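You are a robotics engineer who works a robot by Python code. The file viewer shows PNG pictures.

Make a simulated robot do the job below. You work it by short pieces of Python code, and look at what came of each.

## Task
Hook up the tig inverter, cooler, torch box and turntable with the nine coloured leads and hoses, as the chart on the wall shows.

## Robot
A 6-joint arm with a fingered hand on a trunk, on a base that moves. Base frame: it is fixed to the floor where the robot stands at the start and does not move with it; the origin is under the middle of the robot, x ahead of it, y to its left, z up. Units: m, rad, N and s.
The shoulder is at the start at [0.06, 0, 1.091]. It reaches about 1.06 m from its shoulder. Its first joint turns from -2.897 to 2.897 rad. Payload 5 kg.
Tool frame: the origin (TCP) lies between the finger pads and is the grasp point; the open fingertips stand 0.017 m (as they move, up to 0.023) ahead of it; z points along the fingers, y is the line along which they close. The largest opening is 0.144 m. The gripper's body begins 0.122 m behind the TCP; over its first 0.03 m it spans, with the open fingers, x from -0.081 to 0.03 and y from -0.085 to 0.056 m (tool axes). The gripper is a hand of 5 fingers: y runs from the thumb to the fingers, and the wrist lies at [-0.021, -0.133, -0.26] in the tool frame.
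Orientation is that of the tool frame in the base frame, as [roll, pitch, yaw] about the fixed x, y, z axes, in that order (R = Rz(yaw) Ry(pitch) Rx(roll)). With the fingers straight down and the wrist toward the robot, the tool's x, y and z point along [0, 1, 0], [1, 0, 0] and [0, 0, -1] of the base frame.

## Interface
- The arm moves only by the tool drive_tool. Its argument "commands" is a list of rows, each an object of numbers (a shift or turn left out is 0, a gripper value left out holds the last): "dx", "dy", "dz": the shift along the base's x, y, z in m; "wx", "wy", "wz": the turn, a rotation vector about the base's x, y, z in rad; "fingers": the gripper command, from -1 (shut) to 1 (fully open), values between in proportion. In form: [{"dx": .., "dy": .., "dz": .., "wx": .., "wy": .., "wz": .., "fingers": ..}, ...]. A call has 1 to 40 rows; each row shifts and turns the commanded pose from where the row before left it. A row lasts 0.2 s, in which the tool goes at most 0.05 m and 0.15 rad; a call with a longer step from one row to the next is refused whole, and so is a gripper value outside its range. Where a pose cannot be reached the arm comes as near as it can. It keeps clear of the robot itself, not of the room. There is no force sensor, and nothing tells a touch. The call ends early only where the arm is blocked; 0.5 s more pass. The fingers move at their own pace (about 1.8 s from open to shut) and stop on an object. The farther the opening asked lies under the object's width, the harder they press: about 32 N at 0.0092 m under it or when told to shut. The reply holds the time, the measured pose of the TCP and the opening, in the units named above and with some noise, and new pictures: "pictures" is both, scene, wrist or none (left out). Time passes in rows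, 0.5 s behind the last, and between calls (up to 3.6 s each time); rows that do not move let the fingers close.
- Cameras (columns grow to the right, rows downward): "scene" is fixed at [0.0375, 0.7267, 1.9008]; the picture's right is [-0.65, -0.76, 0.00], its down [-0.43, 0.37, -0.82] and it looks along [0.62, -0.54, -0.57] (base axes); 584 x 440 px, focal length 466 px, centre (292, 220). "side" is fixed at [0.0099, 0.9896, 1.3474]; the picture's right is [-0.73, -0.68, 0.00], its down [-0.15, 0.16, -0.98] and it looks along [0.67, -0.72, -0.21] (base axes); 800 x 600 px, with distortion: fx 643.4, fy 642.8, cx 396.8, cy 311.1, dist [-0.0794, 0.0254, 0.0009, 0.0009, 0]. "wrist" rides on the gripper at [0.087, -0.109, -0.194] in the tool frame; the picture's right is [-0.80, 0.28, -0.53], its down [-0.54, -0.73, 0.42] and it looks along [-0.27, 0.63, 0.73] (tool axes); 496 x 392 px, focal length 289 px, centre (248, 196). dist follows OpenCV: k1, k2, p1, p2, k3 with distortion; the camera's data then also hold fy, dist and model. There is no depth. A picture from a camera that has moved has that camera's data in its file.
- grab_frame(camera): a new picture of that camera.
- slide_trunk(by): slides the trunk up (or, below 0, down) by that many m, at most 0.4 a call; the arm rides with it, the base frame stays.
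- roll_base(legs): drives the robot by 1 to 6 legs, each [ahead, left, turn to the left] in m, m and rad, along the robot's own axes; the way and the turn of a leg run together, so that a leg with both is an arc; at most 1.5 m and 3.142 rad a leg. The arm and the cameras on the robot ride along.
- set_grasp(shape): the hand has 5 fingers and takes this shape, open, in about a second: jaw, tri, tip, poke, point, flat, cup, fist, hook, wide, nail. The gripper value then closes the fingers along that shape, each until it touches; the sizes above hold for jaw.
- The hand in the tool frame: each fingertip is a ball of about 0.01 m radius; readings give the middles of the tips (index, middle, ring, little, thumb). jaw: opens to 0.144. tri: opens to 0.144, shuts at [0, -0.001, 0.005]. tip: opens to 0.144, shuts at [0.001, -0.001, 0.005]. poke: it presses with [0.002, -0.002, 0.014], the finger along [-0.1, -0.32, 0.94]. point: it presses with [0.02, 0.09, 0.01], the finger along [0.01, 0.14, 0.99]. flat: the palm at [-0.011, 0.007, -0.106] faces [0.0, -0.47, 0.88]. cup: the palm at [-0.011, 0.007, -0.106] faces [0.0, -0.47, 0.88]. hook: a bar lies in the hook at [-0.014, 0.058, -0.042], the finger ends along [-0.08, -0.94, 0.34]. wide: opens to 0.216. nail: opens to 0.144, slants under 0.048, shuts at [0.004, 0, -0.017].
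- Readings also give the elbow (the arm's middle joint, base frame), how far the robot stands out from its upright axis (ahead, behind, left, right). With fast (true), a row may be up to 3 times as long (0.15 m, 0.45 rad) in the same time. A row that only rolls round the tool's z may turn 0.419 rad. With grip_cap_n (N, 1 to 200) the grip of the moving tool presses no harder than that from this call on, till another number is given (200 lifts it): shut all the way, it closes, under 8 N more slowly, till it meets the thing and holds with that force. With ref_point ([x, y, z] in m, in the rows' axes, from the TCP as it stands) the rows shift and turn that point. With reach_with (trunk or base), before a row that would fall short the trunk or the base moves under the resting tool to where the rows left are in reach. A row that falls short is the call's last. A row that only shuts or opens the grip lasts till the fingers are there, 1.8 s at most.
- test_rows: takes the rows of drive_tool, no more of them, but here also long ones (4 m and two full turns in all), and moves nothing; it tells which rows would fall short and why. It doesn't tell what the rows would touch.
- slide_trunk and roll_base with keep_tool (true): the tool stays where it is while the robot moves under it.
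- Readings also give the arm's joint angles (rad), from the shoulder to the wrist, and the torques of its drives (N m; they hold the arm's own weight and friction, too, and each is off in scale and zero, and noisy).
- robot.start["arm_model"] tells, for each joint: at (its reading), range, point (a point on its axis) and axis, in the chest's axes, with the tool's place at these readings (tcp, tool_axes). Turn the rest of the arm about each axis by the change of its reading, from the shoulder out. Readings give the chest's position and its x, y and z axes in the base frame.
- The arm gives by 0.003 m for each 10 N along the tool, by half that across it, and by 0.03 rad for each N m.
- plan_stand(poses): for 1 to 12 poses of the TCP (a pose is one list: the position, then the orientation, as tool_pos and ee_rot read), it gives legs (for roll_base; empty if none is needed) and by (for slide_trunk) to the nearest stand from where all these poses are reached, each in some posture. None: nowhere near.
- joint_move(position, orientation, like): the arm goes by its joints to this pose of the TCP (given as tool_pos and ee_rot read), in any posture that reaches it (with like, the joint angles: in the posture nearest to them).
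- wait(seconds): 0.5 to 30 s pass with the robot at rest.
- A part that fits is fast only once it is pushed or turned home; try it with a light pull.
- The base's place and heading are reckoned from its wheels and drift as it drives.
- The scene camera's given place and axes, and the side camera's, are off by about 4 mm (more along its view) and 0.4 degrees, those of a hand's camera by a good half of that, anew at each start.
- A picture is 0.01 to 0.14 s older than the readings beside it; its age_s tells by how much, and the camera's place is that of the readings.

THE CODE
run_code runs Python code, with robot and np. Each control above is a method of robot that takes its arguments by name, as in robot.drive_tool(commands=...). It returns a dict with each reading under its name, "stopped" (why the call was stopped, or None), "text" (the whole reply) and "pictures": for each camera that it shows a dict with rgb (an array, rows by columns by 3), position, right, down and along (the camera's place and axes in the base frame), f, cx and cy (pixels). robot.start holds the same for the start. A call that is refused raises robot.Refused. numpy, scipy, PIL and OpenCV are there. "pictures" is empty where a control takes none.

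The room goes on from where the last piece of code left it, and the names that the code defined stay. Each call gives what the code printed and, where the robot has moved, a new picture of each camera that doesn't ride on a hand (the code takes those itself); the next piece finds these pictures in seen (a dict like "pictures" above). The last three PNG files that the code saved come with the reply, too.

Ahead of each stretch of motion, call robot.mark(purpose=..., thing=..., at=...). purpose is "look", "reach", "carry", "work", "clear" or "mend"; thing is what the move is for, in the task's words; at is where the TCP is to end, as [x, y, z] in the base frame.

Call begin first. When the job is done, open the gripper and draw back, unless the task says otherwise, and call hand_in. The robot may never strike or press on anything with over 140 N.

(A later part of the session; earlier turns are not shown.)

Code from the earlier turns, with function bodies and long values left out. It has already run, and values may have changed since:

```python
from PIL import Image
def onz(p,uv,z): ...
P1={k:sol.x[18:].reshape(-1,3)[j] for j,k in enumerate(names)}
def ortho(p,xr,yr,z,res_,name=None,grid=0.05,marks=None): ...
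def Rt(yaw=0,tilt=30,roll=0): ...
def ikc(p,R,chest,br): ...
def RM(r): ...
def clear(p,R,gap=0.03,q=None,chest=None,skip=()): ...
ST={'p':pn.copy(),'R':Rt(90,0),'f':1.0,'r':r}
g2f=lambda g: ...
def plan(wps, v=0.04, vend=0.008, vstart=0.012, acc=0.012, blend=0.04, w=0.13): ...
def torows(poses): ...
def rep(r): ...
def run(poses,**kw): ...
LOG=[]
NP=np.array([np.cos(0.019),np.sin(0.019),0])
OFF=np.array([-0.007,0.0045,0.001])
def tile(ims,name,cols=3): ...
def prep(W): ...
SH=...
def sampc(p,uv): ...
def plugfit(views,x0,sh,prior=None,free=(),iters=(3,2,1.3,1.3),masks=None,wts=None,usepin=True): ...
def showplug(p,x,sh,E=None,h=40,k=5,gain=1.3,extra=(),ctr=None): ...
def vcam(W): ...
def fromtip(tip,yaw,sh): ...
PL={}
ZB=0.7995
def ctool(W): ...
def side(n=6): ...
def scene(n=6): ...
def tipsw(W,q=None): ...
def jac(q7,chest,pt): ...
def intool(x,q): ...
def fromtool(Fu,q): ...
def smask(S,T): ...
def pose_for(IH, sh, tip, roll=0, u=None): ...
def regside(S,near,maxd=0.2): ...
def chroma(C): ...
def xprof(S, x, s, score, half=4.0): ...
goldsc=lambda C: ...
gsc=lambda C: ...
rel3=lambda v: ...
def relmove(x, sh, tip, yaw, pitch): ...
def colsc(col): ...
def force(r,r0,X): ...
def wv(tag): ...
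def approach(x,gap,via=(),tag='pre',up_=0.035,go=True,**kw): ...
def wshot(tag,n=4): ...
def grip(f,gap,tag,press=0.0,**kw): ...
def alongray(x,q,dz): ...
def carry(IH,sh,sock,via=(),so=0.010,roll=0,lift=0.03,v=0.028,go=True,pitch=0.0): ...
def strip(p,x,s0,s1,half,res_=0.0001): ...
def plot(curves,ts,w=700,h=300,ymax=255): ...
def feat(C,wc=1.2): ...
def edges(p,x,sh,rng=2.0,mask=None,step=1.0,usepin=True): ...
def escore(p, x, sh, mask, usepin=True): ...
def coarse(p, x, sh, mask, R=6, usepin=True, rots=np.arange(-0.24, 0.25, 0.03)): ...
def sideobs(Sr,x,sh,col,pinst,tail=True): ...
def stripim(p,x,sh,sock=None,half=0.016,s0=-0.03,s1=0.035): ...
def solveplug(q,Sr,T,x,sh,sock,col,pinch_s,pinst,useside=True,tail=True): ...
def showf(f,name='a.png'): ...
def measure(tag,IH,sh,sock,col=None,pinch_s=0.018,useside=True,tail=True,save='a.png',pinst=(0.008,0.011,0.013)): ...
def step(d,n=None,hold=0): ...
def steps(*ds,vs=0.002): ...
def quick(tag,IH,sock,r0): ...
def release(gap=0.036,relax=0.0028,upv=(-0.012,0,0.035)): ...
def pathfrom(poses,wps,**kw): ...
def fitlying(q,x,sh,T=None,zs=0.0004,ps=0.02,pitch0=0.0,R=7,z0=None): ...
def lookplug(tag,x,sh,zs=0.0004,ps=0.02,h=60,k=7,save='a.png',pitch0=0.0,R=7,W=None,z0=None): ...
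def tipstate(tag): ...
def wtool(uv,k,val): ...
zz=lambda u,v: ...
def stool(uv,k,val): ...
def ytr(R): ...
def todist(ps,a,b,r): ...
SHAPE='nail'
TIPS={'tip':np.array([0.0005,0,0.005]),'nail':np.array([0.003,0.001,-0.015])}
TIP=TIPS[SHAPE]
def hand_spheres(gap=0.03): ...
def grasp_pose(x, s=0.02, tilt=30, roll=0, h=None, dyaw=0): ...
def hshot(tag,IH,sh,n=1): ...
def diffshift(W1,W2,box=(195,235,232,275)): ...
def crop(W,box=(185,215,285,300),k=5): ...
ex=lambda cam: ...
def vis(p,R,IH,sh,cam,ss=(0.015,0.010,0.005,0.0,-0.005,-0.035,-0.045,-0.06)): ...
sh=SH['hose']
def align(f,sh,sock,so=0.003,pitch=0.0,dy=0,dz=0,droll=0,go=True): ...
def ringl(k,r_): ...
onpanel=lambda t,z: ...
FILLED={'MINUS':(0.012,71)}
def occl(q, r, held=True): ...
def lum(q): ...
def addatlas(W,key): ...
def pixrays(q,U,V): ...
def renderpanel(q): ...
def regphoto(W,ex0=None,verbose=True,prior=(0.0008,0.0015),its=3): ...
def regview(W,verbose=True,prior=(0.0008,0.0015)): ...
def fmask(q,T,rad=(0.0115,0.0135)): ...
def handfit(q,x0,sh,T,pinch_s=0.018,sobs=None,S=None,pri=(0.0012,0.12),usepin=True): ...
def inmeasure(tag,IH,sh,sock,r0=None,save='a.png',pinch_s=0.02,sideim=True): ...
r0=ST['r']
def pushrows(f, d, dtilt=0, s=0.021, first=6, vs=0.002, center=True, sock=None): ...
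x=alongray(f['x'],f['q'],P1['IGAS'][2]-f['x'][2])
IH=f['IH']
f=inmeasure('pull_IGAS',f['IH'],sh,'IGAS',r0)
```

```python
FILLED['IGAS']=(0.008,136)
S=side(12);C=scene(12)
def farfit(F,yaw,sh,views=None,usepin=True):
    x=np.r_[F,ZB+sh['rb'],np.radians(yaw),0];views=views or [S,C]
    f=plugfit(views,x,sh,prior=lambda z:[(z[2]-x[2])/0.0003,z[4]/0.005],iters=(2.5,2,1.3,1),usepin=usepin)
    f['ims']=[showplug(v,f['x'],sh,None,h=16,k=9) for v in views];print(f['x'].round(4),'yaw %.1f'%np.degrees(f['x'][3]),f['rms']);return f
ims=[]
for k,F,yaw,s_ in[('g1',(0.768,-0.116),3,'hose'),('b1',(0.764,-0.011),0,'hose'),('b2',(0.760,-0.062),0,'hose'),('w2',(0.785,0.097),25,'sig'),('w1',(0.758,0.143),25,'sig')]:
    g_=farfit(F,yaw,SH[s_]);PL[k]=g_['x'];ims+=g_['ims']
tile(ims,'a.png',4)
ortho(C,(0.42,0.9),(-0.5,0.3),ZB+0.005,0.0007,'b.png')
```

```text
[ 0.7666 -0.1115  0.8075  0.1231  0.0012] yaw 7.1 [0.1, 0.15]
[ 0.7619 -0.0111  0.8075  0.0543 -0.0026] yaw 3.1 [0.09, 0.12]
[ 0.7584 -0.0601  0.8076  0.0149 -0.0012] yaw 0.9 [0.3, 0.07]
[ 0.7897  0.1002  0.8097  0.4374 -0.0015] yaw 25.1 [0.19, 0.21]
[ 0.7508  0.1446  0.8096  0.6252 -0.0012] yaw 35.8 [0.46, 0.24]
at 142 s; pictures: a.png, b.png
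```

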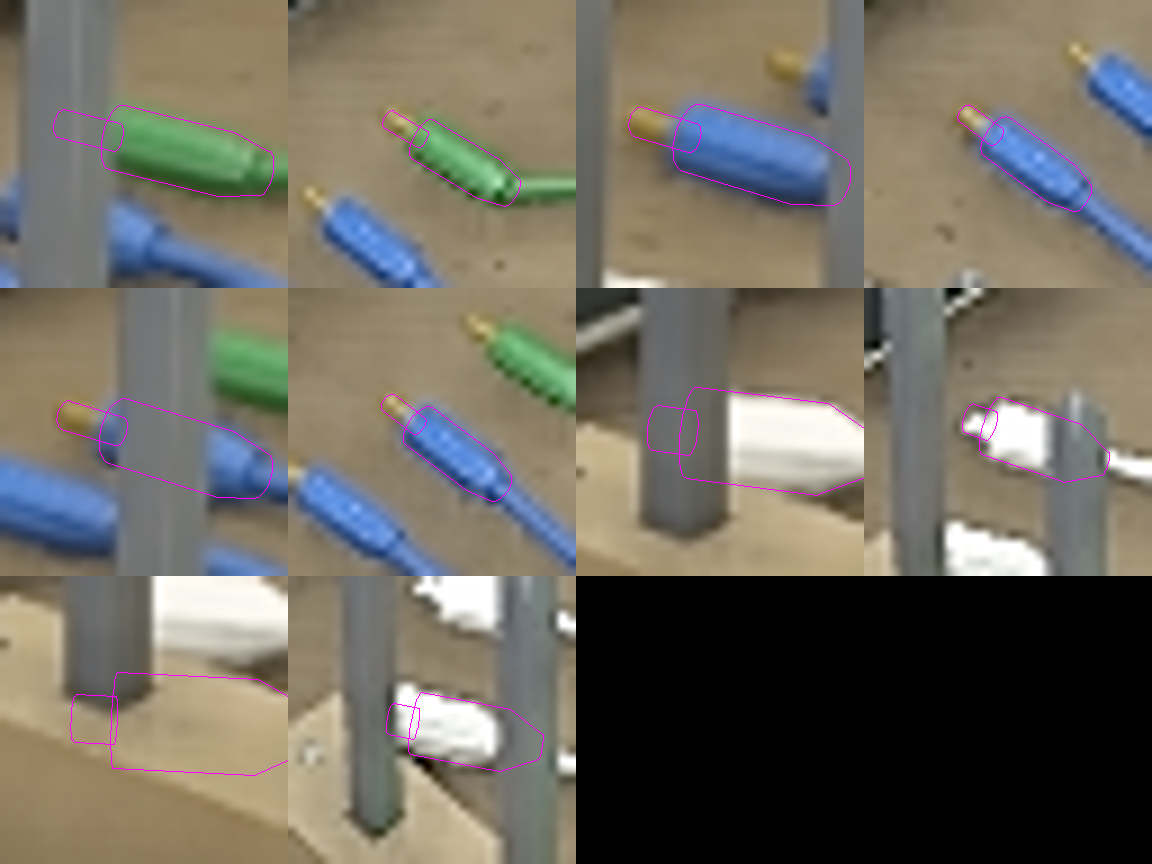

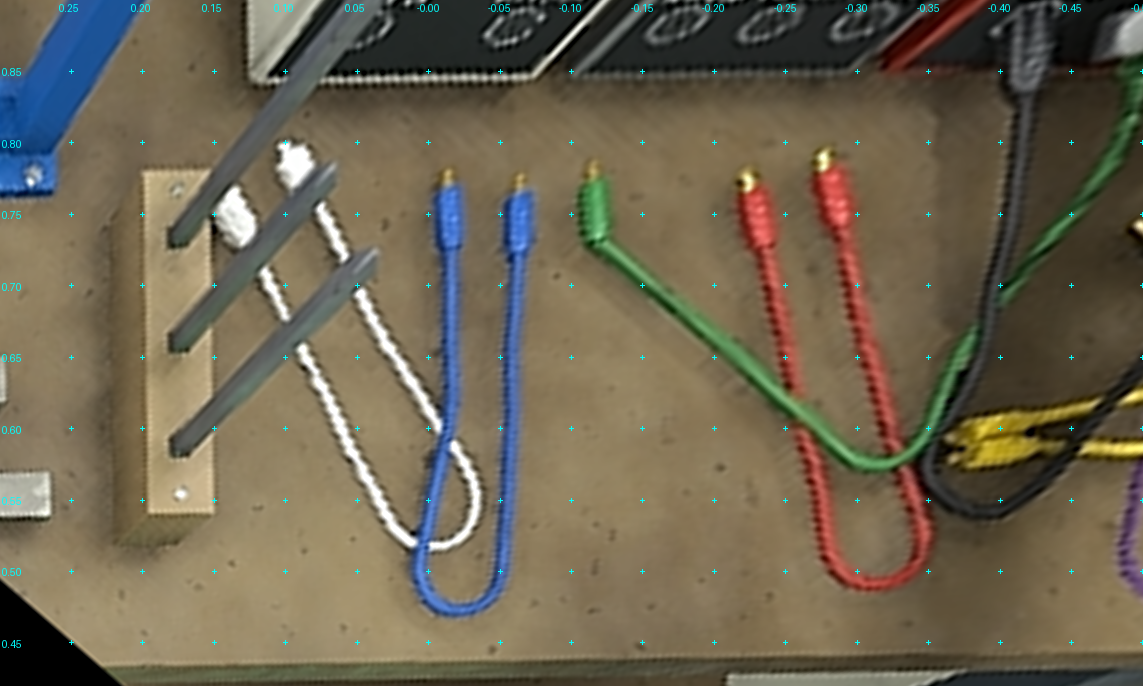

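```python
def setshape(s):
    global SHAPE,TIP
    SHAPE=s;TIP=TIPS[s]
def probe(name,p,R,gap=0.028,skip=('bench',),chest=None):
    ch=np.array(ST['r']['chest position']) if chest is None else np.array(chest);o=[]
    for br in(-1,1):
        q=ikc(p,R,ch,br)
        o.append('none' if q is None else 'J1 %.2f el %.2f J4 %.2f J5 %.2f J6 %.2f'%(q[1],q[3],q[4],q[5],q[6])+' '+str(clear(p-OFF,R,gap,q,ch-OFF,skip)))
    print(name,p.round(3),ytr(R),' | '.join(o))
print([(j['range']) for j in robot.start['arm_model']['joints']] if 'joints' in robot.start['arm_model'] else robot.start['arm_model'])
setshape('tip')
lie=lambda x,y,yaw,r=0.008:np.r_[x,y,ZB+r,np.radians(yaw),0]
probe('g1',*grasp_pose(PL['g1'],0.018,28,2,dyaw=8))
probe('g1 set',*grasp_pose(lie(0.53,-0.10,85),0.018,28,2))
probe('w2',*grasp_pose(PL['w2'],0.02,28,2,dyaw=12))
probe('w2 set',*grasp_pose(lie(0.55,0.115,110,0.01),0.02,28,2))
setshape('nail')
probe('b1',*grasp_pose(PL['b1'],0.022,27,0,dyaw=8));probe('b2',*grasp_pose(PL['b2'],0.022,27,0,dyaw=8))
IHn=(np.array([0.0218,-0.001,-0.0038]),np.array([0.965,0.04,0.258]))
for k,rolls in[('SUPPLY',(10,18,25,32)),('RETURN',(0,10,18)),('COLD',(0,10)),('WARM',(10,15,20)),('POWER',(15,20))]:
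    for ro in rolls:
        probe(k,*pose_for(IHn,sh,P1[k]+NP*0.018,roll=ro),gap=0.012)
```

```text
{'at': [0.75171, -0.39881, 0.0, 1.92405, 0.07924, 1.36572, -1.22732], 'range': [[-2.86234, 2.86234], [-1.46608, 2.05949], [0.0, 0.0], [0.03491, 2.56563], [-2.86234, 2.86234], [-2.86234, 2.86234], [-3.00197, 3.00197]], 'point': [[0.0599, -0.0001, -0.1714], [0.0599, -0.0001, 0.0002], [0.0298, 0.028, 0.098], [-0.0142, 0.0691, 0.3414], [0.0803, -0.0193, 0.3865], [0.2839, -0.2096, 0.3992], [0.3261, -0.2096, 0.3433]], 'axis': [[0.0001, 0.0001, -1.0], [0.6829, 0.7305, 0.0001], [0.0, 0.0, 0.0], [0.6829, 0.7305, 0.0001], [0.7298, -0.6822, 0.0457], [0.9522, 0.2915, 0.0914], [0.602, 0.0, -0.7985]], 'slides': [False, False, False, False, False, False, False], 'tcp': [0.4173, -0.1883, 0.1391], 'tool_axes': [[0.0001, 1.0, 0.0001], [1.0, -0.0001, 0.0002], [0.0002, 0.0001, -1.0]]}
g1 [ 0.746 -0.115  0.818] [15.1 28.   2. ] J1 0.74 el 1.93 J4 1.89 J5 -0.78 J6 0.22 (0.0766, 'tbox', 0) | J1 0.74 el 1.93 J4 -1.66 J5 0.78 J6 2.96 (0.0766, 'tbox', 0)
g1 set [ 0.528 -0.121  0.818] [85. 28.  2.] J1 0.48 el 2.58 J4 -0.46 J5 -0.81 J6 1.03 (0.2509, 'tbox', 7) | J1 0.48 el 2.58 J4 2.26 J5 0.81 J6 -2.53 (0.2509, 'tbox', 7)
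w2 [0.769 0.09  0.818] [37.1 28.   2. ] J1 0.85 el 1.68 J4 1.92 J5 -0.71 J6 -0.03 (0.0064, 'rod1', 64) | J1 0.85 el 1.68 J4 -1.59 J5 0.71 J6 2.74 (0.0064, 'rod1', 64)
w2 set [0.558 0.094 0.818] [110.  28.   2.] J1 0.60 el 2.25 J4 -0.67 J5 -0.61 J6 1.23 (0.0597, 'block', 0) | J1 0.60 el 2.25 J4 2.16 J5 0.61 J6 -2.23 (0.0597, 'block', 0)
b1 [ 0.744 -0.01   0.798] [11.1 27.  -0. ] J1 0.89 el 1.68 J4 2.25 J5 -1.01 J6 0.19 (0.0398, 'rod3', 62) | J1 0.89 el 1.68 J4 -1.43 J5 1.01 J6 2.79 (0.0398, 'rod3', 62)
b2 [ 0.74  -0.059  0.798] [ 8.9 27.  -0. ] J1 0.85 el 1.76 J4 2.18 J5 -0.97 J6 0.22 (0.0817, 'rod3', 62) | J1 0.85 el 1.76 J4 -1.47 J5 0.97 J6 2.85 (0.0817, 'rod3', 62)
SUPPLY [0.82  0.079 0.849] [ 3.1 15.4 10.3] J1 1.10 el 0.98 J4 2.96 J5 -1.39 J6 -0.30 (-0.0198, 'rod1', 62) | J1 1.10 el 0.98 J4 -0.97 J5 1.39 J6 2.05 (-0.0198, 'rod1', 62)
SUPPLY [0.82  0.081 0.849] [ 3.2 15.7 18.3] J1 1.02 el 1.10 J4 3.00 J5 -1.20 J6 -0.40 (0.0059, 'cooler', 63) | J1 1.02 el 1.10 J4 -0.81 J5 1.20 J6 2.08 (0.0059, 'cooler', 63)
SUPPLY [0.82  0.082 0.85 ] [ 3.4 16.1 25.3] J1 0.97 el 1.19 J4 3.05 J5 -1.06 J6 -0.50 (0.0072, 'cooler', 0) | J1 0.97 el 1.19 J4 -0.66 J5 1.06 J6 2.07 (0.0072, 'cooler', 0)
SUPPLY [0.82  0.083 0.85 ] [ 3.5 16.4 32.3] J1 0.93 el 1.26 J4 3.14 J5 -0.92 J6 -0.64 (0.0072, 'cooler', 0) | J1 0.93 el 1.26 J4 -0.49 J5 0.92 J6 2.02 (0.0072, 'cooler', 0)
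RETURN [ 0.821 -0.023  0.85 ] [ 3.1 15.   0.3] J1 1.03 el 1.15 J4 2.78 J5 -1.38 J6 -0.27 (-0.017, 'cooler', 63) | J1 1.03 el 1.15 J4 -1.14 J5 1.38 J6 2.08 (-0.017, 'cooler', 63)
RETURN [ 0.821 -0.021  0.849] [ 3.1 15.4 10.3] J1 0.95 el 1.26 J4 2.83 J5 -1.18 J6 -0.39 (-0.0023, 'cooler', 63) | J1 0.95 el 1.26 J4 -0.96 J5 1.18 J6 2.10 (-0.0023, 'cooler', 63)
RETURN [ 0.821 -0.02   0.849] [ 3.2 15.7 18.3] J1 0.90 el 1.33 J4 2.90 J5 -1.03 J6 -0.51 (0.0058, 'cooler', 0) | J1 0.90 el 1.33 J4 -0.79 J5 1.03 J6 2.08 (0.0058, 'cooler', 0)
COLD [ 0.823 -0.131  0.85 ] [ 3.1 15.   0.3] J1 0.92 el 1.37 J4 2.63 J5 -1.19 J6 -0.35 (-0.017, 'cooler', 63) | J1 0.92 el 1.37 J4 -1.17 J5 1.19 J6 2.14 (-0.017, 'cooler', 63)
COLD [ 0.823 -0.129  0.849] [ 3.1 15.4 10.3] J1 0.86 el 1.43 J4 2.71 J5 -1.01 J6 -0.50 (-0.0023, 'cooler', 63) | J1 0.86 el 1.43 J4 -0.97 J5 1.01 J6 2.10 (-0.0023, 'cooler', 63)
WARM [ 0.824 -0.191  0.849] [ 3.1 15.4 10.3] J1 0.82 el 1.49 J4 2.66 J5 -0.93 J6 -0.58 (0.0072, 'tbox', 0) | J1 0.82 el 1.49 J4 -0.98 J5 0.93 J6 2.07 (0.0072, 'tbox', 0)
WARM [ 0.824 -0.191  0.849] [ 3.2 15.6 15.3] J1 0.81 el 1.50 J4 2.74 J5 -0.86 J6 -0.69 (0.0072, 'tbox', 0) | J1 0.81 el 1.50 J4 -0.85 J5 0.86 J6 2.01 (0.0072, 'tbox', 0)
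WARM [ 0.824 -0.19   0.849] [ 3.3 15.8 20.3] J1 0.79 el 1.52 J4 2.84 J5 -0.79 J6 -0.81 (0.0072, 'tbox', 0) | J1 0.79 el 1.52 J4 -0.72 J5 0.79 J6 1.92 (0.0072, 'tbox', 0)
POWER [ 0.825 -0.253  0.849] [ 3.2 15.6 15.3] J1 0.80 el 1.52 J4 2.72 J5 -0.80 J6 -0.79 (0.0063, 'tbox', 0) | J1 0.80 el 1.52 J4 -0.84 J5 0.79 J6 1.94 (0.0063, 'tbox', 0)
POWER [ 0.825 -0.252  0.849] [ 3.3 15.8 20.3] J1 0.79 el 1.53 J4 2.84 J5 -0.75 J6 -0.93 (0.0063, 'tbox', 0) | J1 0.79 el 1.53 J4 -0.69 J5 0.75 J6 1.83 (0.0063, 'tbox', 0)
at 142 s; pictures: none, as the robot has not moved
```

```python
BR=-1
def check(poses,skip=(),br=None,show=True):
    br=BR if br is None else br
    ch=np.array(ST['r']['chest position']);qs=[];best=(9,)
    for i,(p,R,f) in enumerate(poses):
        q=ikc(p,R,ch,br)
        if q is None: print('no IK at row',i,p);continue
        qs.append(q);c=clear(p-OFF,R,min((f+1)*0.072,0.144) if f>-0.99 else 0.014,q,ch-OFF,skip)
        if c[0]<best[0]:best=c+(i,)
    qs=np.array(qs)
    if show:print('rows',len(poses),'clear',best,'J4 %.2f..%.2f J5 %.2f..%.2f J6 %.2f..%.2f elbow %.2f..%.2f'%(qs[:,4].min(),qs[:,4].max(),qs[:,5].min(),qs[:,5].max(),qs[:,6].min(),qs[:,6].max(),qs[:,3].min(),qs[:,3].max()),'maxstep %.2f'%(np.abs(np.diff(qs,axis=0)).max() if len(qs)>1 else 0))
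    return best,qs
def letgo(gap=0.027,relax=0.004,out=(0.022,0.04)):
    # ease the test pull, open, and rise off the plug
    p=ST['p']+NP*relax;R=ST['R'].copy();ps=[(p,R,ST['f']),(p,R,g2f(gap))]
    return ps,(p-NP*out[0]*0.25-R[:,2]*out[1]*0.45,R,gap,0.012),(p-NP*out[0]-R[:,2]*out[1],R,gap)
setshape('tip');g,R=grasp_pose(PL['g1'],0.018,28,2,dyaw=8);setshape('nail')
hov=g+[-0.018,-0.004,0.062]
ps,a,b=letgo()
ps=pathfrom(ps,[a,b,((0.745,-0.36,0.925),Rt(6,27,8),0.04),(hov+[0,-0.04,0.025],R,0.08),(hov,R,0.12)],vstart=0.005,vend=0.01)
check(ps[2:]);print(todist(ps[:8],P1['MINUS'],P1['MINUS']-NP*0.045,0.012))
robot.mark(purpose='clear',thing='green hose plug in the inverter GAS socket',at=b[0].round(3).tolist())
r=run(ps[:8])
robot.mark(purpose='reach',thing='other green hose plug',at=g.round(3).tolist())
r=run(ps[8:])
r=robot.set_grasp(shape='tip');ST['f']=1.0;setshape('tip');rep(r)
f=lookplug('hov_g1',PL['g1'],SH['hose'],h=70,k=5,R=8)
Image.fromarray(f['W']['rgb']).resize((992,784),Image.BICUBIC).save('b.png')
```

```text
rows 14 clear (0.0129, 'inv', 0, 0) J4 1.94..2.62 J5 -0.80..-0.46 J6 -1.09..0.10 elbow 1.57..2.09 maxstep 0.26
0.0112
t 145.3 pos [0.7521, -0.3704, 0.9184] err mm [-1.2  1.8  1.2] rot err [ 0.001 -0.001 -0.005] gap 0.0362 stopped None
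t 148.0 pos [0.7276, -0.1191, 0.8786] err mm [-0.5 -0.5 -0.9] rot err [0.    0.003 0.001] gap 0.1209 stopped None
t 148.9 pos [0.7277, -0.1186, 0.8784] err mm [-0.4  0.  -1.1] rot err [ 0.     0.003 -0.001] gap 0.1315 stopped None
reg ['RETURN', 'COLD', 'WARM', 'POWER', 'MINUS', 'IGAS', 'SWITCH', 'TGAS', 'PUMP'] ex [-0.2  1.1 -0.3  0.2  0.1  0.9] px 0.13
plug [ 0.7672 -0.1125  0.8075  0.0805 -0.0244] yaw 4.6 moved [ 0.6 -0.9  0. ] [0.16] arm err [-0.5 -0.1 -0.4]
at 150 s; pictures: scene, side, a.png, b.png
```

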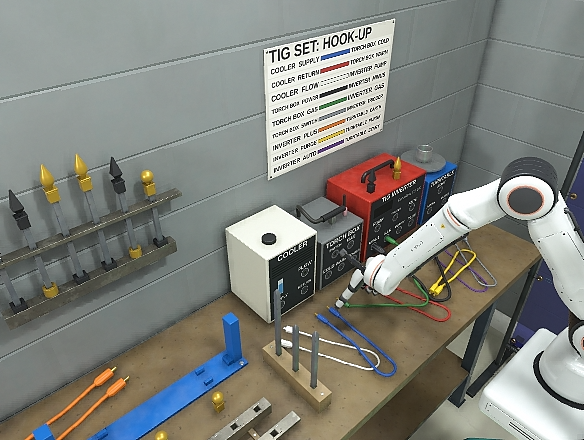

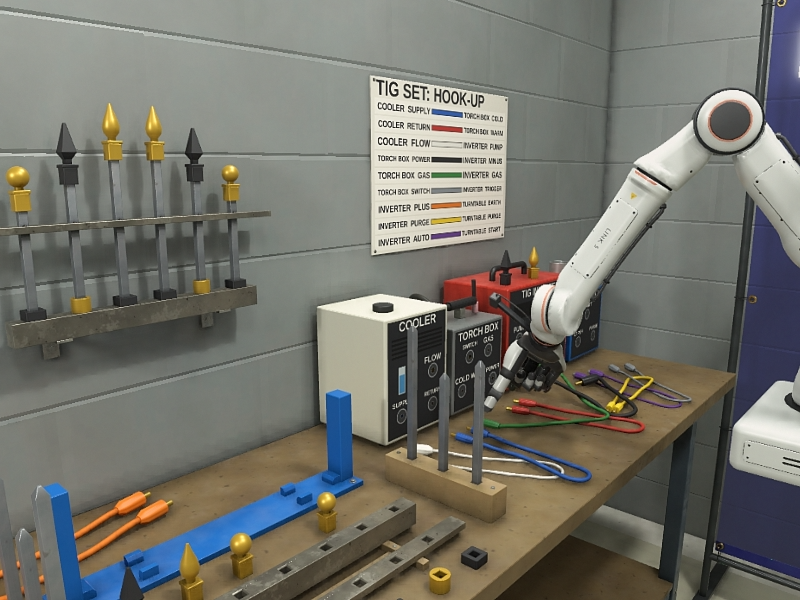

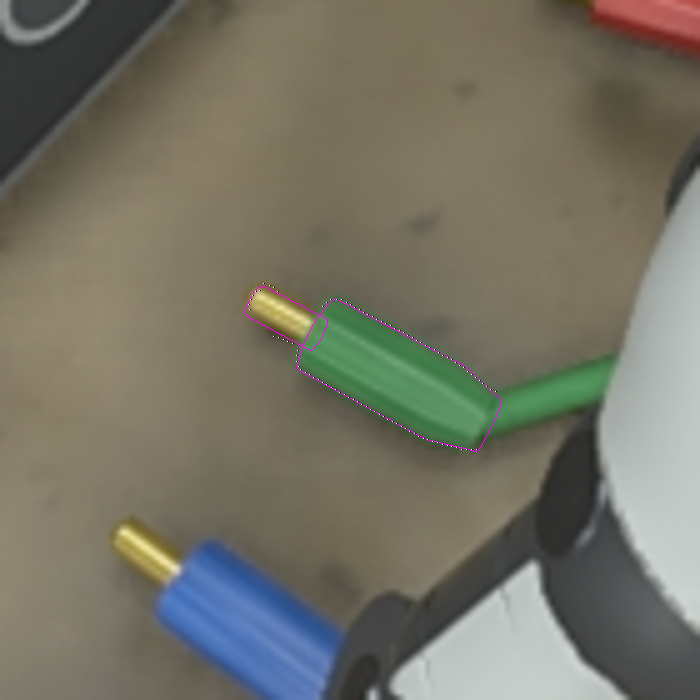

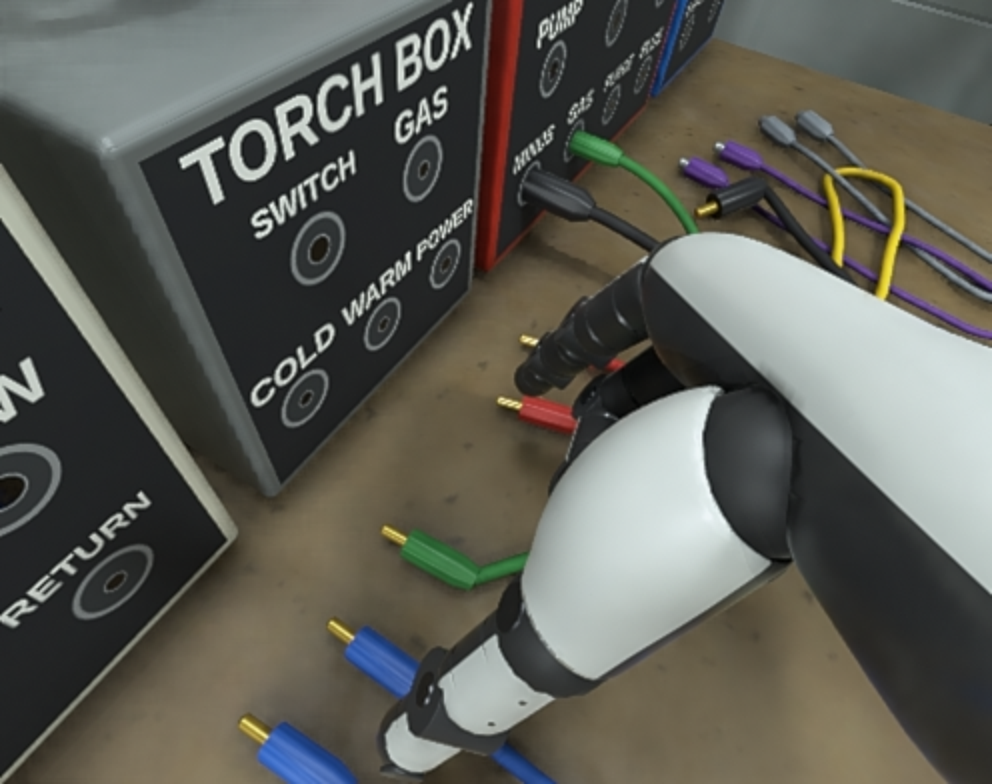

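```python
PL['g1']=f['x'].copy()
g,R=grasp_pose(PL['g1'],0.018,28,2,dyaw=8);g=g-[0,0,0.0008]
def descend(g,R,gap,n0=5,h=0.025):
    # come down from the hover while the fingers narrow
    ps=plan([(g+(ST['p']-g)*[0.3,0.3,0]+[0,0,h],R,gap,max(0.004,np.linalg.norm(ST['p']-g-[0,0,h])/n0)),(g+[0,0,0.008],R,gap,0.01),(g,R,gap,0.005)],v=0.03,vstart=0.004,vend=0.004,blend=0.01)
    return [(p,R_,g2f(gap)) for p,R_,_ in ps]
ps=descend(g,R,0.027,6)+[(g,R,-1.0)]
R2=Rt(78,28,2);p2=np.array([0.527,-0.122,g[2]+0.0015])
ps2=pathfrom(ps,[(g+[-0.006,0,0.007],R,None,0.008),((0.64,-0.105,g[2]+0.009),Rt(47,28,2)),(p2+[0.012,0.002,0.007],R2),(p2,R2,None,0.008)],v=0.03,vstart=0.005,vend=0.004,blend=0.03)[len(ps):]
check(ps,skip=('bench',));check(ps2,skip=('bench',))
r=run(ps,grip_cap_n=8);print(r['fingertips'])
if r['finger_gap']>0.007:
    robot.mark(purpose='carry',thing='loose green hose plug, laid aside from under the COLD socket',at=p2.round(3).tolist())
    r=run(ps2+[(p2,R2,g2f(0.03))]);print(r['fingertips'])
W=wshot('g1set');prep(W);Image.fromarray(W['rgb']).resize((992,784),Image.BICUBIC).save('b.png')
```

```text
rows 11 clear (0.0772, 'tbox', 0, 8) J4 1.95..2.00 J5 -0.82..-0.80 J6 0.10..0.21 elbow 1.90..2.01 maxstep 0.02
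rows 14 clear (0.0833, 'tbox', 0, 0) J4 -0.28..1.96 J5 -0.82..-0.63 J6 0.21..1.02 elbow 1.92..2.63 maxstep 0.26
t 155.3 pos [0.7471, -0.1134, 0.8182] err mm [0.6 1.3 1.5] rot err [ 0.    -0.001 -0.001] gap 0.0116 stopped None
[[0.0008, 0.0135, 0.0054], [-0.0121, -0.006, -0.0695], [-0.0352, -0.0101, -0.0805], [-0.0515, -0.0122, -0.0893], [-0.0007, -0.0175, 0.0034]]
t 158.7 pos [0.5721, -0.1164, 0.8265] err mm [45.1  5.6  8.3] rot err [-0.004  0.005 -0.168] gap 0.0001 stopped None
[[0.0023, 0.0074, 0.0059], [-0.0125, -0.0053, -0.0751], [-0.0341, -0.0085, -0.0856], [-0.0524, -0.0099, -0.0932], [0.0006, -0.0084, 0.0046]]
frames differ [48. 50. 51. 31.  0.]
at 160 s; pictures: scene, side, b.png
```

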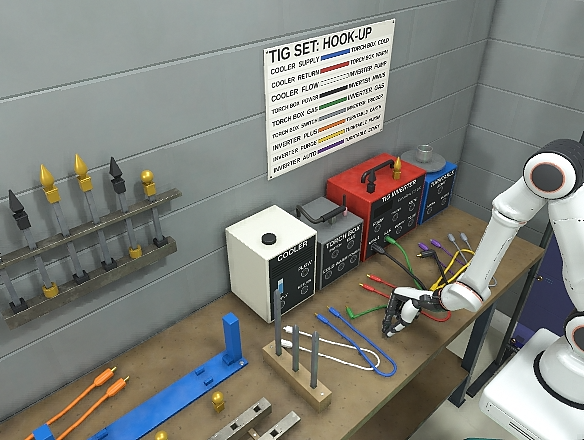

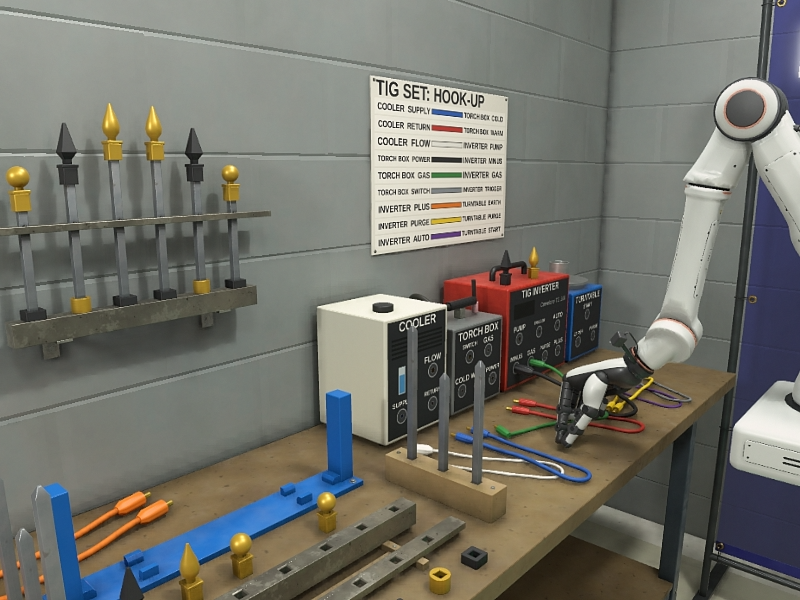

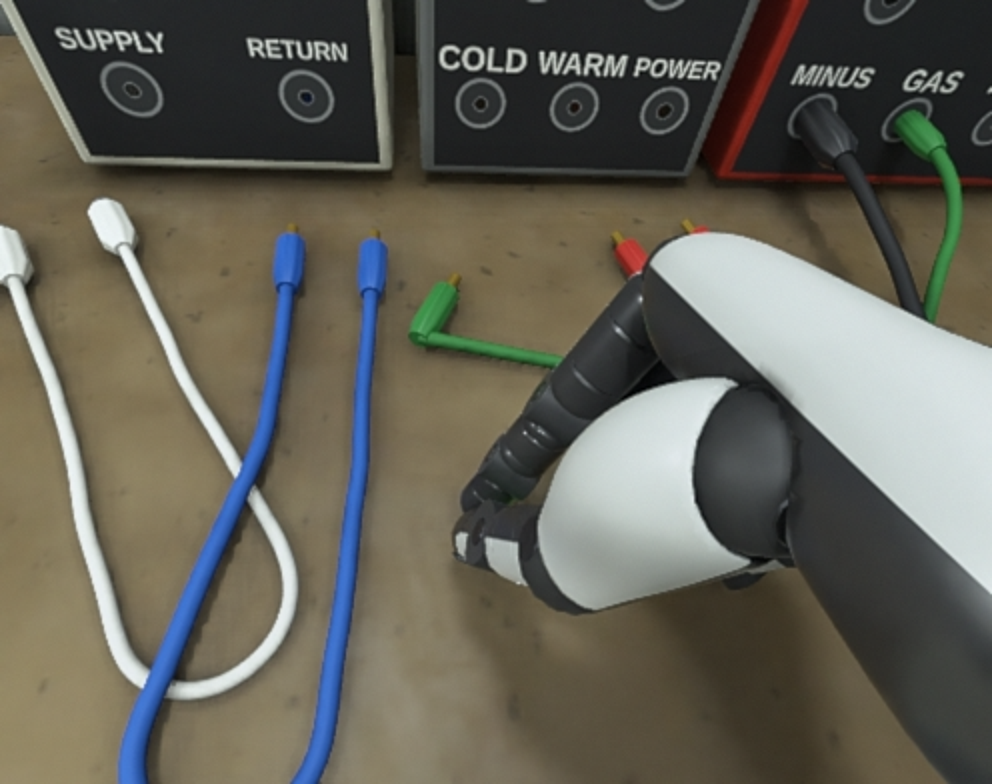

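```python
print(r['text'][:900])
r_=robot.grab_frame(camera='wrist');print(r_['text'][:600])
```

```text
time: 158.7
tool_pos: [0.5721, -0.1164, 0.8265]
ee_rot: [-3.098, -0.483, 1.173]
finger_gap: 0.0001
shape: tip
fingertips: [[0.0023, 0.0074, 0.0059], [-0.0125, -0.0053, -0.0751], [-0.0341, -0.0085, -0.0856], [-0.0524, -0.0099, -0.0932], [0.0006, -0.0084, 0.0046]]
joint angles: [-0.047, 0.442, 0.0, 2.559, 0.014, -0.716, 0.965]
joint torques: [-0.17, -21.25, 0.17, -6.08, 0.07, -2.26, -0.12]
elbow: [0.3065, -0.2034, 1.4547]
out of reach, approached as far as the arm can: row 11 (row 11: joint 3 at its end (1 is at the shoulder); short by 0.02 m and 0.105 rad)
joints allow a turn about the tool's z of: [0.524, -4.363]
trunk travel left (down, up): [-0.56, 0.03]
robot x, y, heading: [0.0631, -0.2154, 0.004]
stands out: [0.556, 0.319, 0.319, 0.319]
chest position: [0.0615, -0.2144, 1.1486]
chest axes: [[1.0, 0.0057, -0.0008], [-0.0057, 1.0, -0.0005], [0.0008, 0.0005, 1.0]]
taken
at 161 s; pictures: none, as the robot has not moved
```

```python
print(robot.test_rows(commands=[dict(dx=0.0)])['text'])
print(robot.test_rows(commands=[dict(dx=-0.01)])['text'])
print(robot.test_rows(commands=[dict(dx=-0.004)])['text'])
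print([ (p.round(4),ytr(R_)) for p,R_,_ in ps2[9:11]])
W=wshot('g1lost',6);prep(W);q=regview(W);pt,Rm=ctool(q);print(pt,ytr(Rm),ytr(RM(r)))
S=side(8);C=scene(8)
u0=onz(q,(225,143),ZB+0.008);u1=onz(q,(211,168),ZB+0.008);print(u0,u1)
x=np.r_[u0[:2],ZB+0.008,np.arctan2(*(u0-u1)[[1,0]]),0]
f=fitlying(q,x,SH['hose']);print(f['x'],np.degrees(f['x'][3]));PL['g1']=f['x']
ims=[showplug(q,f['x'],SH['hose'],None,h=30,k=7)]
for k,s_ in[('b1','hose'),('b2','hose'),('w2','sig')]:
    g_=fitlying(q,PL[k],SH[s_],R=3);print(k,g_['x'],np.degrees(g_['x'][3]));ims.append(showplug(q,g_['x'],SH[s_],None,h=30,k=7))
tile(ims,'a.png',4)
ortho(S,(0.42,0.9),(-0.5,0.1),ZB+0.005,0.0007,'b.png')
```

```text
every row is in reach
fingertips at the last pose, as now bent (base frame): [[0.579, -0.113, 0.821], [0.551, -0.156, 0.884], [0.537, -0.177, 0.883], [0.529, -0.194, 0.884], [0.562, -0.111, 0.822]]
would fall short: row 1 (row 1: joint 3 at its end (1 is at the shoulder); short by 0.009 m and 0.0 rad; the last pose is in reach with the trunk moved by -0.25 m; with reach_with the robot looks for a place from which the rows are in reach)
fingertips at the last pose, as now bent (base frame): [[0.569, -0.113, 0.821], [0.541, -0.156, 0.884], [0.527, -0.177, 0.883], [0.519, -0.194, 0.884], [0.552, -0.111, 0.822]]
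would fall short: row 1 (row 1: joint 3 at its end (1 is at the shoulder); short by 0.003 m and 0.0 rad; the last pose is in reach with the trunk moved by -0.25 m; with reach_with the robot looks for a place from which the rows are in reach)
fingertips at the last pose, as now bent (base frame): [[0.575, -0.113, 0.821], [0.547, -0.156, 0.884], [0.533, -0.177, 0.883], [0.525, -0.194, 0.884], [0.558, -0.111, 0.822]]
[(array([ 0.5695, -0.1155,  0.8254]), array([68.6, 28. ,  2. ])), (array([ 0.5501, -0.1183,  0.8253]), array([74.6, 28. ,  2. ]))]
reg ['SUPPLY', 'RETURN', 'COLD', 'WARM', 'POWER', 'MINUS', 'IGAS'] ex [ 0.2 -0.2 -0.6 -0.3  0.6  0.3] px 0.11
[ 0.5714 -0.1167  0.8263] [68.5 27.7  2.1] [68.4 27.7  2.2]
[ 0.7266 -0.1062  0.8075] [ 0.6869 -0.0894  0.8075]
[ 0.7202 -0.1037  0.8075 -0.4311 -0.0077] -24.698801990598973
b1 [ 0.7622 -0.0113  0.8075  0.0624 -0.0155] 3.576550704992137
b2 [ 0.7583 -0.0607  0.8075 -0.0025 -0.0024] -0.1412093210995389
w2 [ 0.7855  0.0985  0.8095  0.5045 -0.0225] 28.905595612726735
at 161 s; pictures: scene, side, a.png, b.png
```

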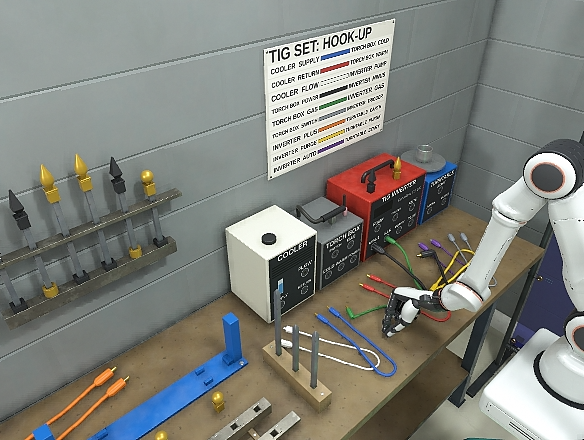

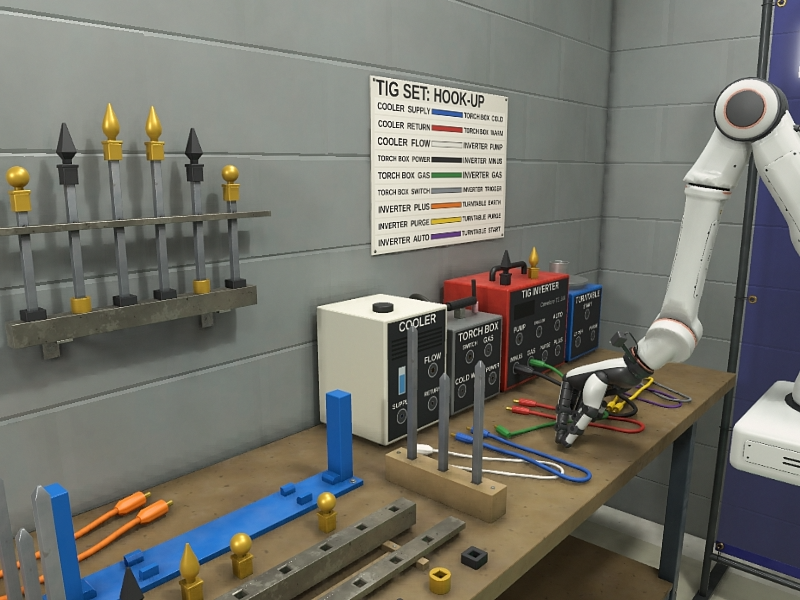

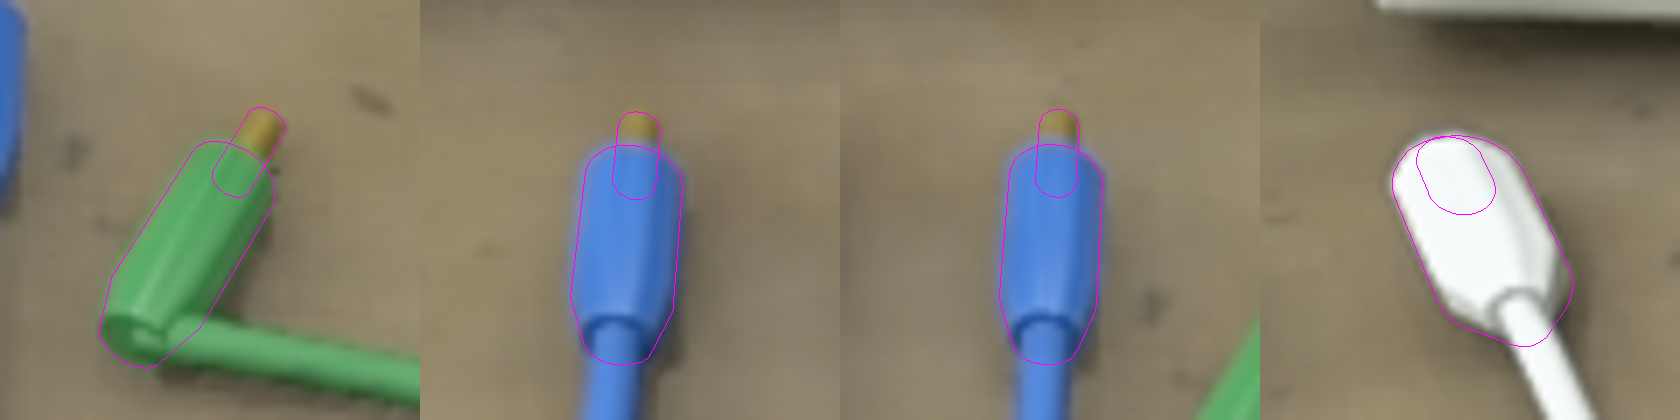

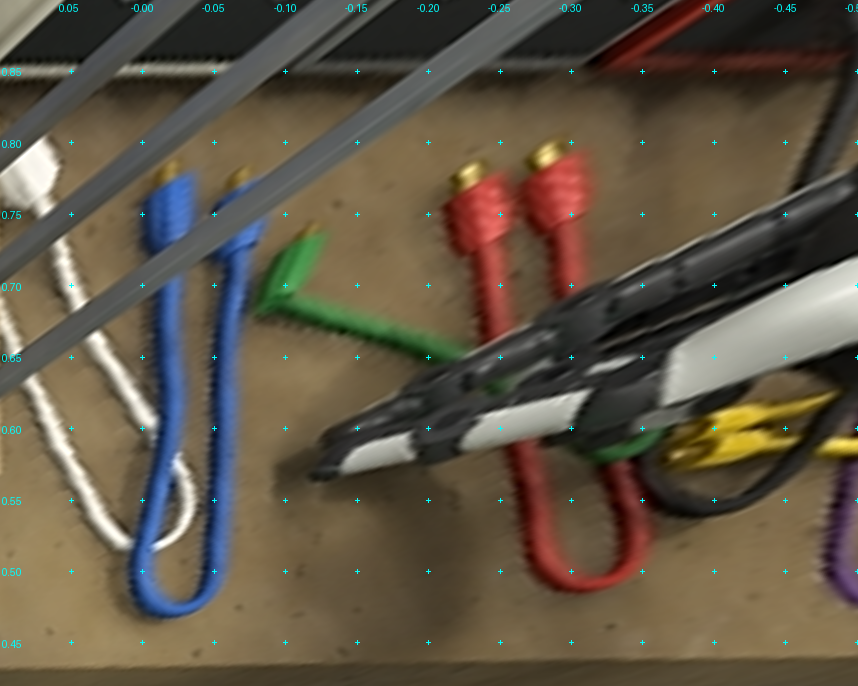

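```python
ST['p']=np.array([0.5712,-0.1165,0.8258]);ST['R']=Rt(68.5,27.9,2.05);ST['f']=-1.0
LIM=dict(el=2.55,J4=2.84,J6=2.98)
_check=check
def check(poses,skip=(),br=None,show=True):
    b,qs=_check(poses,skip,br,show)
    bad=[k for k,j in(('el',3),('J4',4),('J6',6)) if np.abs(qs[:,j]).max()>LIM[k]]
    if bad:print('!!! LIMIT',bad)
    return b,qs
def run(poses,**kw):
    for i in range(0,len(poses),40):
        ch=poses[i:i+40];rows=torows(ch);t=robot.test_rows(commands=rows)['text']
        if not t.startswith('every row'): raise RuntimeError(t)
        r=robot.drive_tool(commands=rows,**kw)
        ST['p'],ST['R'],ST['f']=ch[-1][0].copy(),ch[-1][1].copy(),ch[-1][2];rep(r)
        if r['stopped'] or 'out of reach' in r['text']: print(r['text']);ST['p']=np.array(r['tool_pos']);ST['R']=RM(r);raise RuntimeError('stopped')
    return r
g,R=grasp_pose(PL['g1'],0.015,28,2,dyaw=16.5);g=g+[0,-0.002,-0.001]
ps=plan([(ST['p']+[0.02,0,0.018],Rt(58,28,2),0.025),(g+[-0.02,-0.003,0.035],Rt(-2,28,2),0.025),(g+[-0.002,0,0.018],R,0.025,0.012)],v=0.03,vstart=0.008,vend=0.005)
check(ps,skip=('bench',))
R2=Rt(10,28,2);p2=np.array([0.53,-0.113,g[2]+0.0008]);probe('end',p2,R2)
robot.mark(purpose='mend',thing='loose green hose plug, pinched again after it slipped',at=g.round(3).tolist())
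r=run(ps)
f=lookplug('pre_g1b',PL['g1'],SH['hose'],h=55,k=7)
```

```text
rows 13 clear (0.0881, 'rod3', 62, 12) J4 0.11..2.45 J5 -1.12..-0.64 J6 0.30..0.95 elbow 1.81..2.56 maxstep 0.29
!!! LIMIT ['el']
end [ 0.53  -0.113  0.817] [10. 28.  2.] J1 0.51 el 2.45 J4 1.92 J5 -0.89 J6 0.72 (0.1893, 'rod3', 64) | J1 0.51 el 2.45 J4 -1.69 J5 0.89 J6 -2.89 (0.1893, 'rod3', 64)
t 164.1 pos [0.7015, -0.0965, 0.8341] err mm [-0.3  2.7 -0.4] rot err [ 0.001 -0.001 -0.002] gap 0.0229 stopped None
reg ['COLD', 'WARM', 'POWER', 'IGAS', 'SWITCH', 'TGAS'] ex [ 1.1 -0.5 -0.5  1.5 -1.  -0.1] px 0.05
plug [ 0.7209 -0.1038  0.8075 -0.4746 -0.0271] yaw -27.2 moved [ 0.7 -0.  -0. ] [0.29] arm err [ 0.3  2.6 -0.5]
at 164 s; pictures: scene, side, a.png
```

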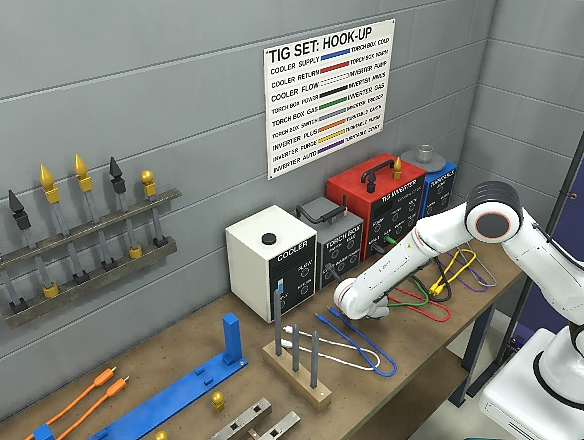

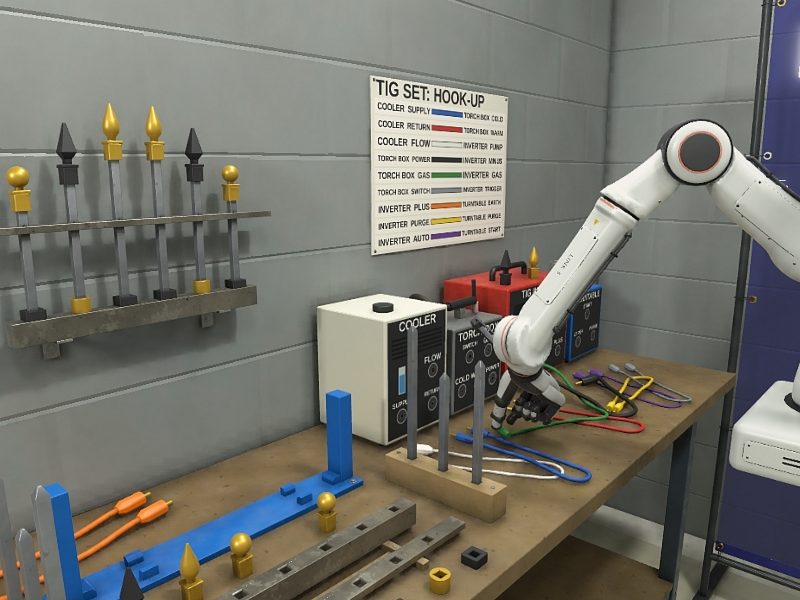

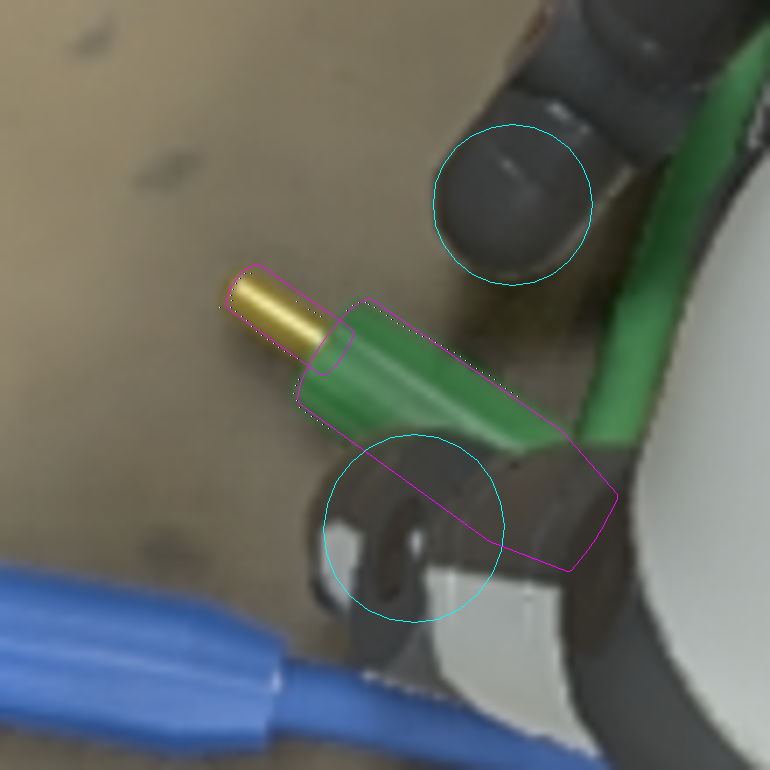

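```python
PL['g1']=f['x'].copy();g,R=grasp_pose(PL['g1'],0.016,28,2,dyaw=-8.2-np.degrees(PL['g1'][3]));g=g+[0,-0.0015,-0.001]-f['err']*0.8
r0=ST['r'];r=run(plan([(g+[0,0,0.006],R,0.025),(g,R,0.025,0.005)],v=0.01,vstart=0.005,vend=0.004,blend=0.004)+[(g,R,-1.0)],grip_cap_n=200);print(r['fingertips'],force(r,r0,g)[0])
f=lookplug('grip_g1b',PL['g1'],SH['hose'],h=45,k=8,save='b.png');print((f['T'][:,2]-ZB)*1e3)
robot.mark(purpose='carry',thing='loose green hose plug, slid aside from under the COLD socket',at=[0.53,-0.115,0.817])
p2=np.array([0.53,-0.117,g[2]+0.0003])
ps=plan([((0.66,-0.106,p2[2]),Rt(-2,28,2)),((0.59,-0.11,p2[2]),Rt(5,28,2)),(p2,R2)],v=0.016,vstart=0.004,vend=0.005,acc=0.008);check(ps,skip=('bench',))
if r['finger_gap']>0.006:
    r=run(ps);print(r['fingertips'])
W=wshot('g1set2');prep(W);Image.fromarray(W['rgb']).resize((992,784),Image.BICUBIC).save('a.png')
```

```text
t 166.2 pos [0.7042, -0.0964, 0.8195] err mm [0.5 3.3 2.5] rot err [ 0.001 -0.003  0.002] gap 0.0116 stopped None
[[0.0021, 0.0118, 0.0041], [-0.012, -0.0052, -0.0749], [-0.0343, -0.0101, -0.0856], [-0.0506, -0.0096, -0.0934], [-0.0032, -0.013, 0.0032]] [0.9 0.7 6.3]
reg ['COLD', 'WARM', 'POWER', 'MINUS', 'SWITCH', 'TGAS'] ex [ 1.2  0.9 -0.6  1.2 -0.8  1.1] px 0.06
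plug [ 0.721  -0.097   0.8075 -0.2194  0.0041] yaw -12.6 moved [0.1 6.8 0.1] [0.24] arm err [1.3 4.1 1.6]
[16.0741 15.2095]
rows 12 clear (0.0917, 'rod3', 62, 0) J4 1.91..2.40 J5 -1.08..-0.89 J6 0.35..0.73 elbow 1.84..2.46 maxstep 0.07
t 169.1 pos [0.527, -0.1144, 0.8207] err mm [-3.   2.6  3.4] rot err [-0.    -0.009  0.002] gap 0.0101 stopped None
[[0.0023, 0.0115, 0.005], [-0.012, -0.0033, -0.0842], [-0.0363, -0.0063, -0.0934], [-0.0532, -0.0076, -0.1015], [-0.0032, -0.013, 0.0032]]
frames differ [17. 13. 25. 10.  0.]
at 170 s; pictures: scene, side, b.png, a.png
```

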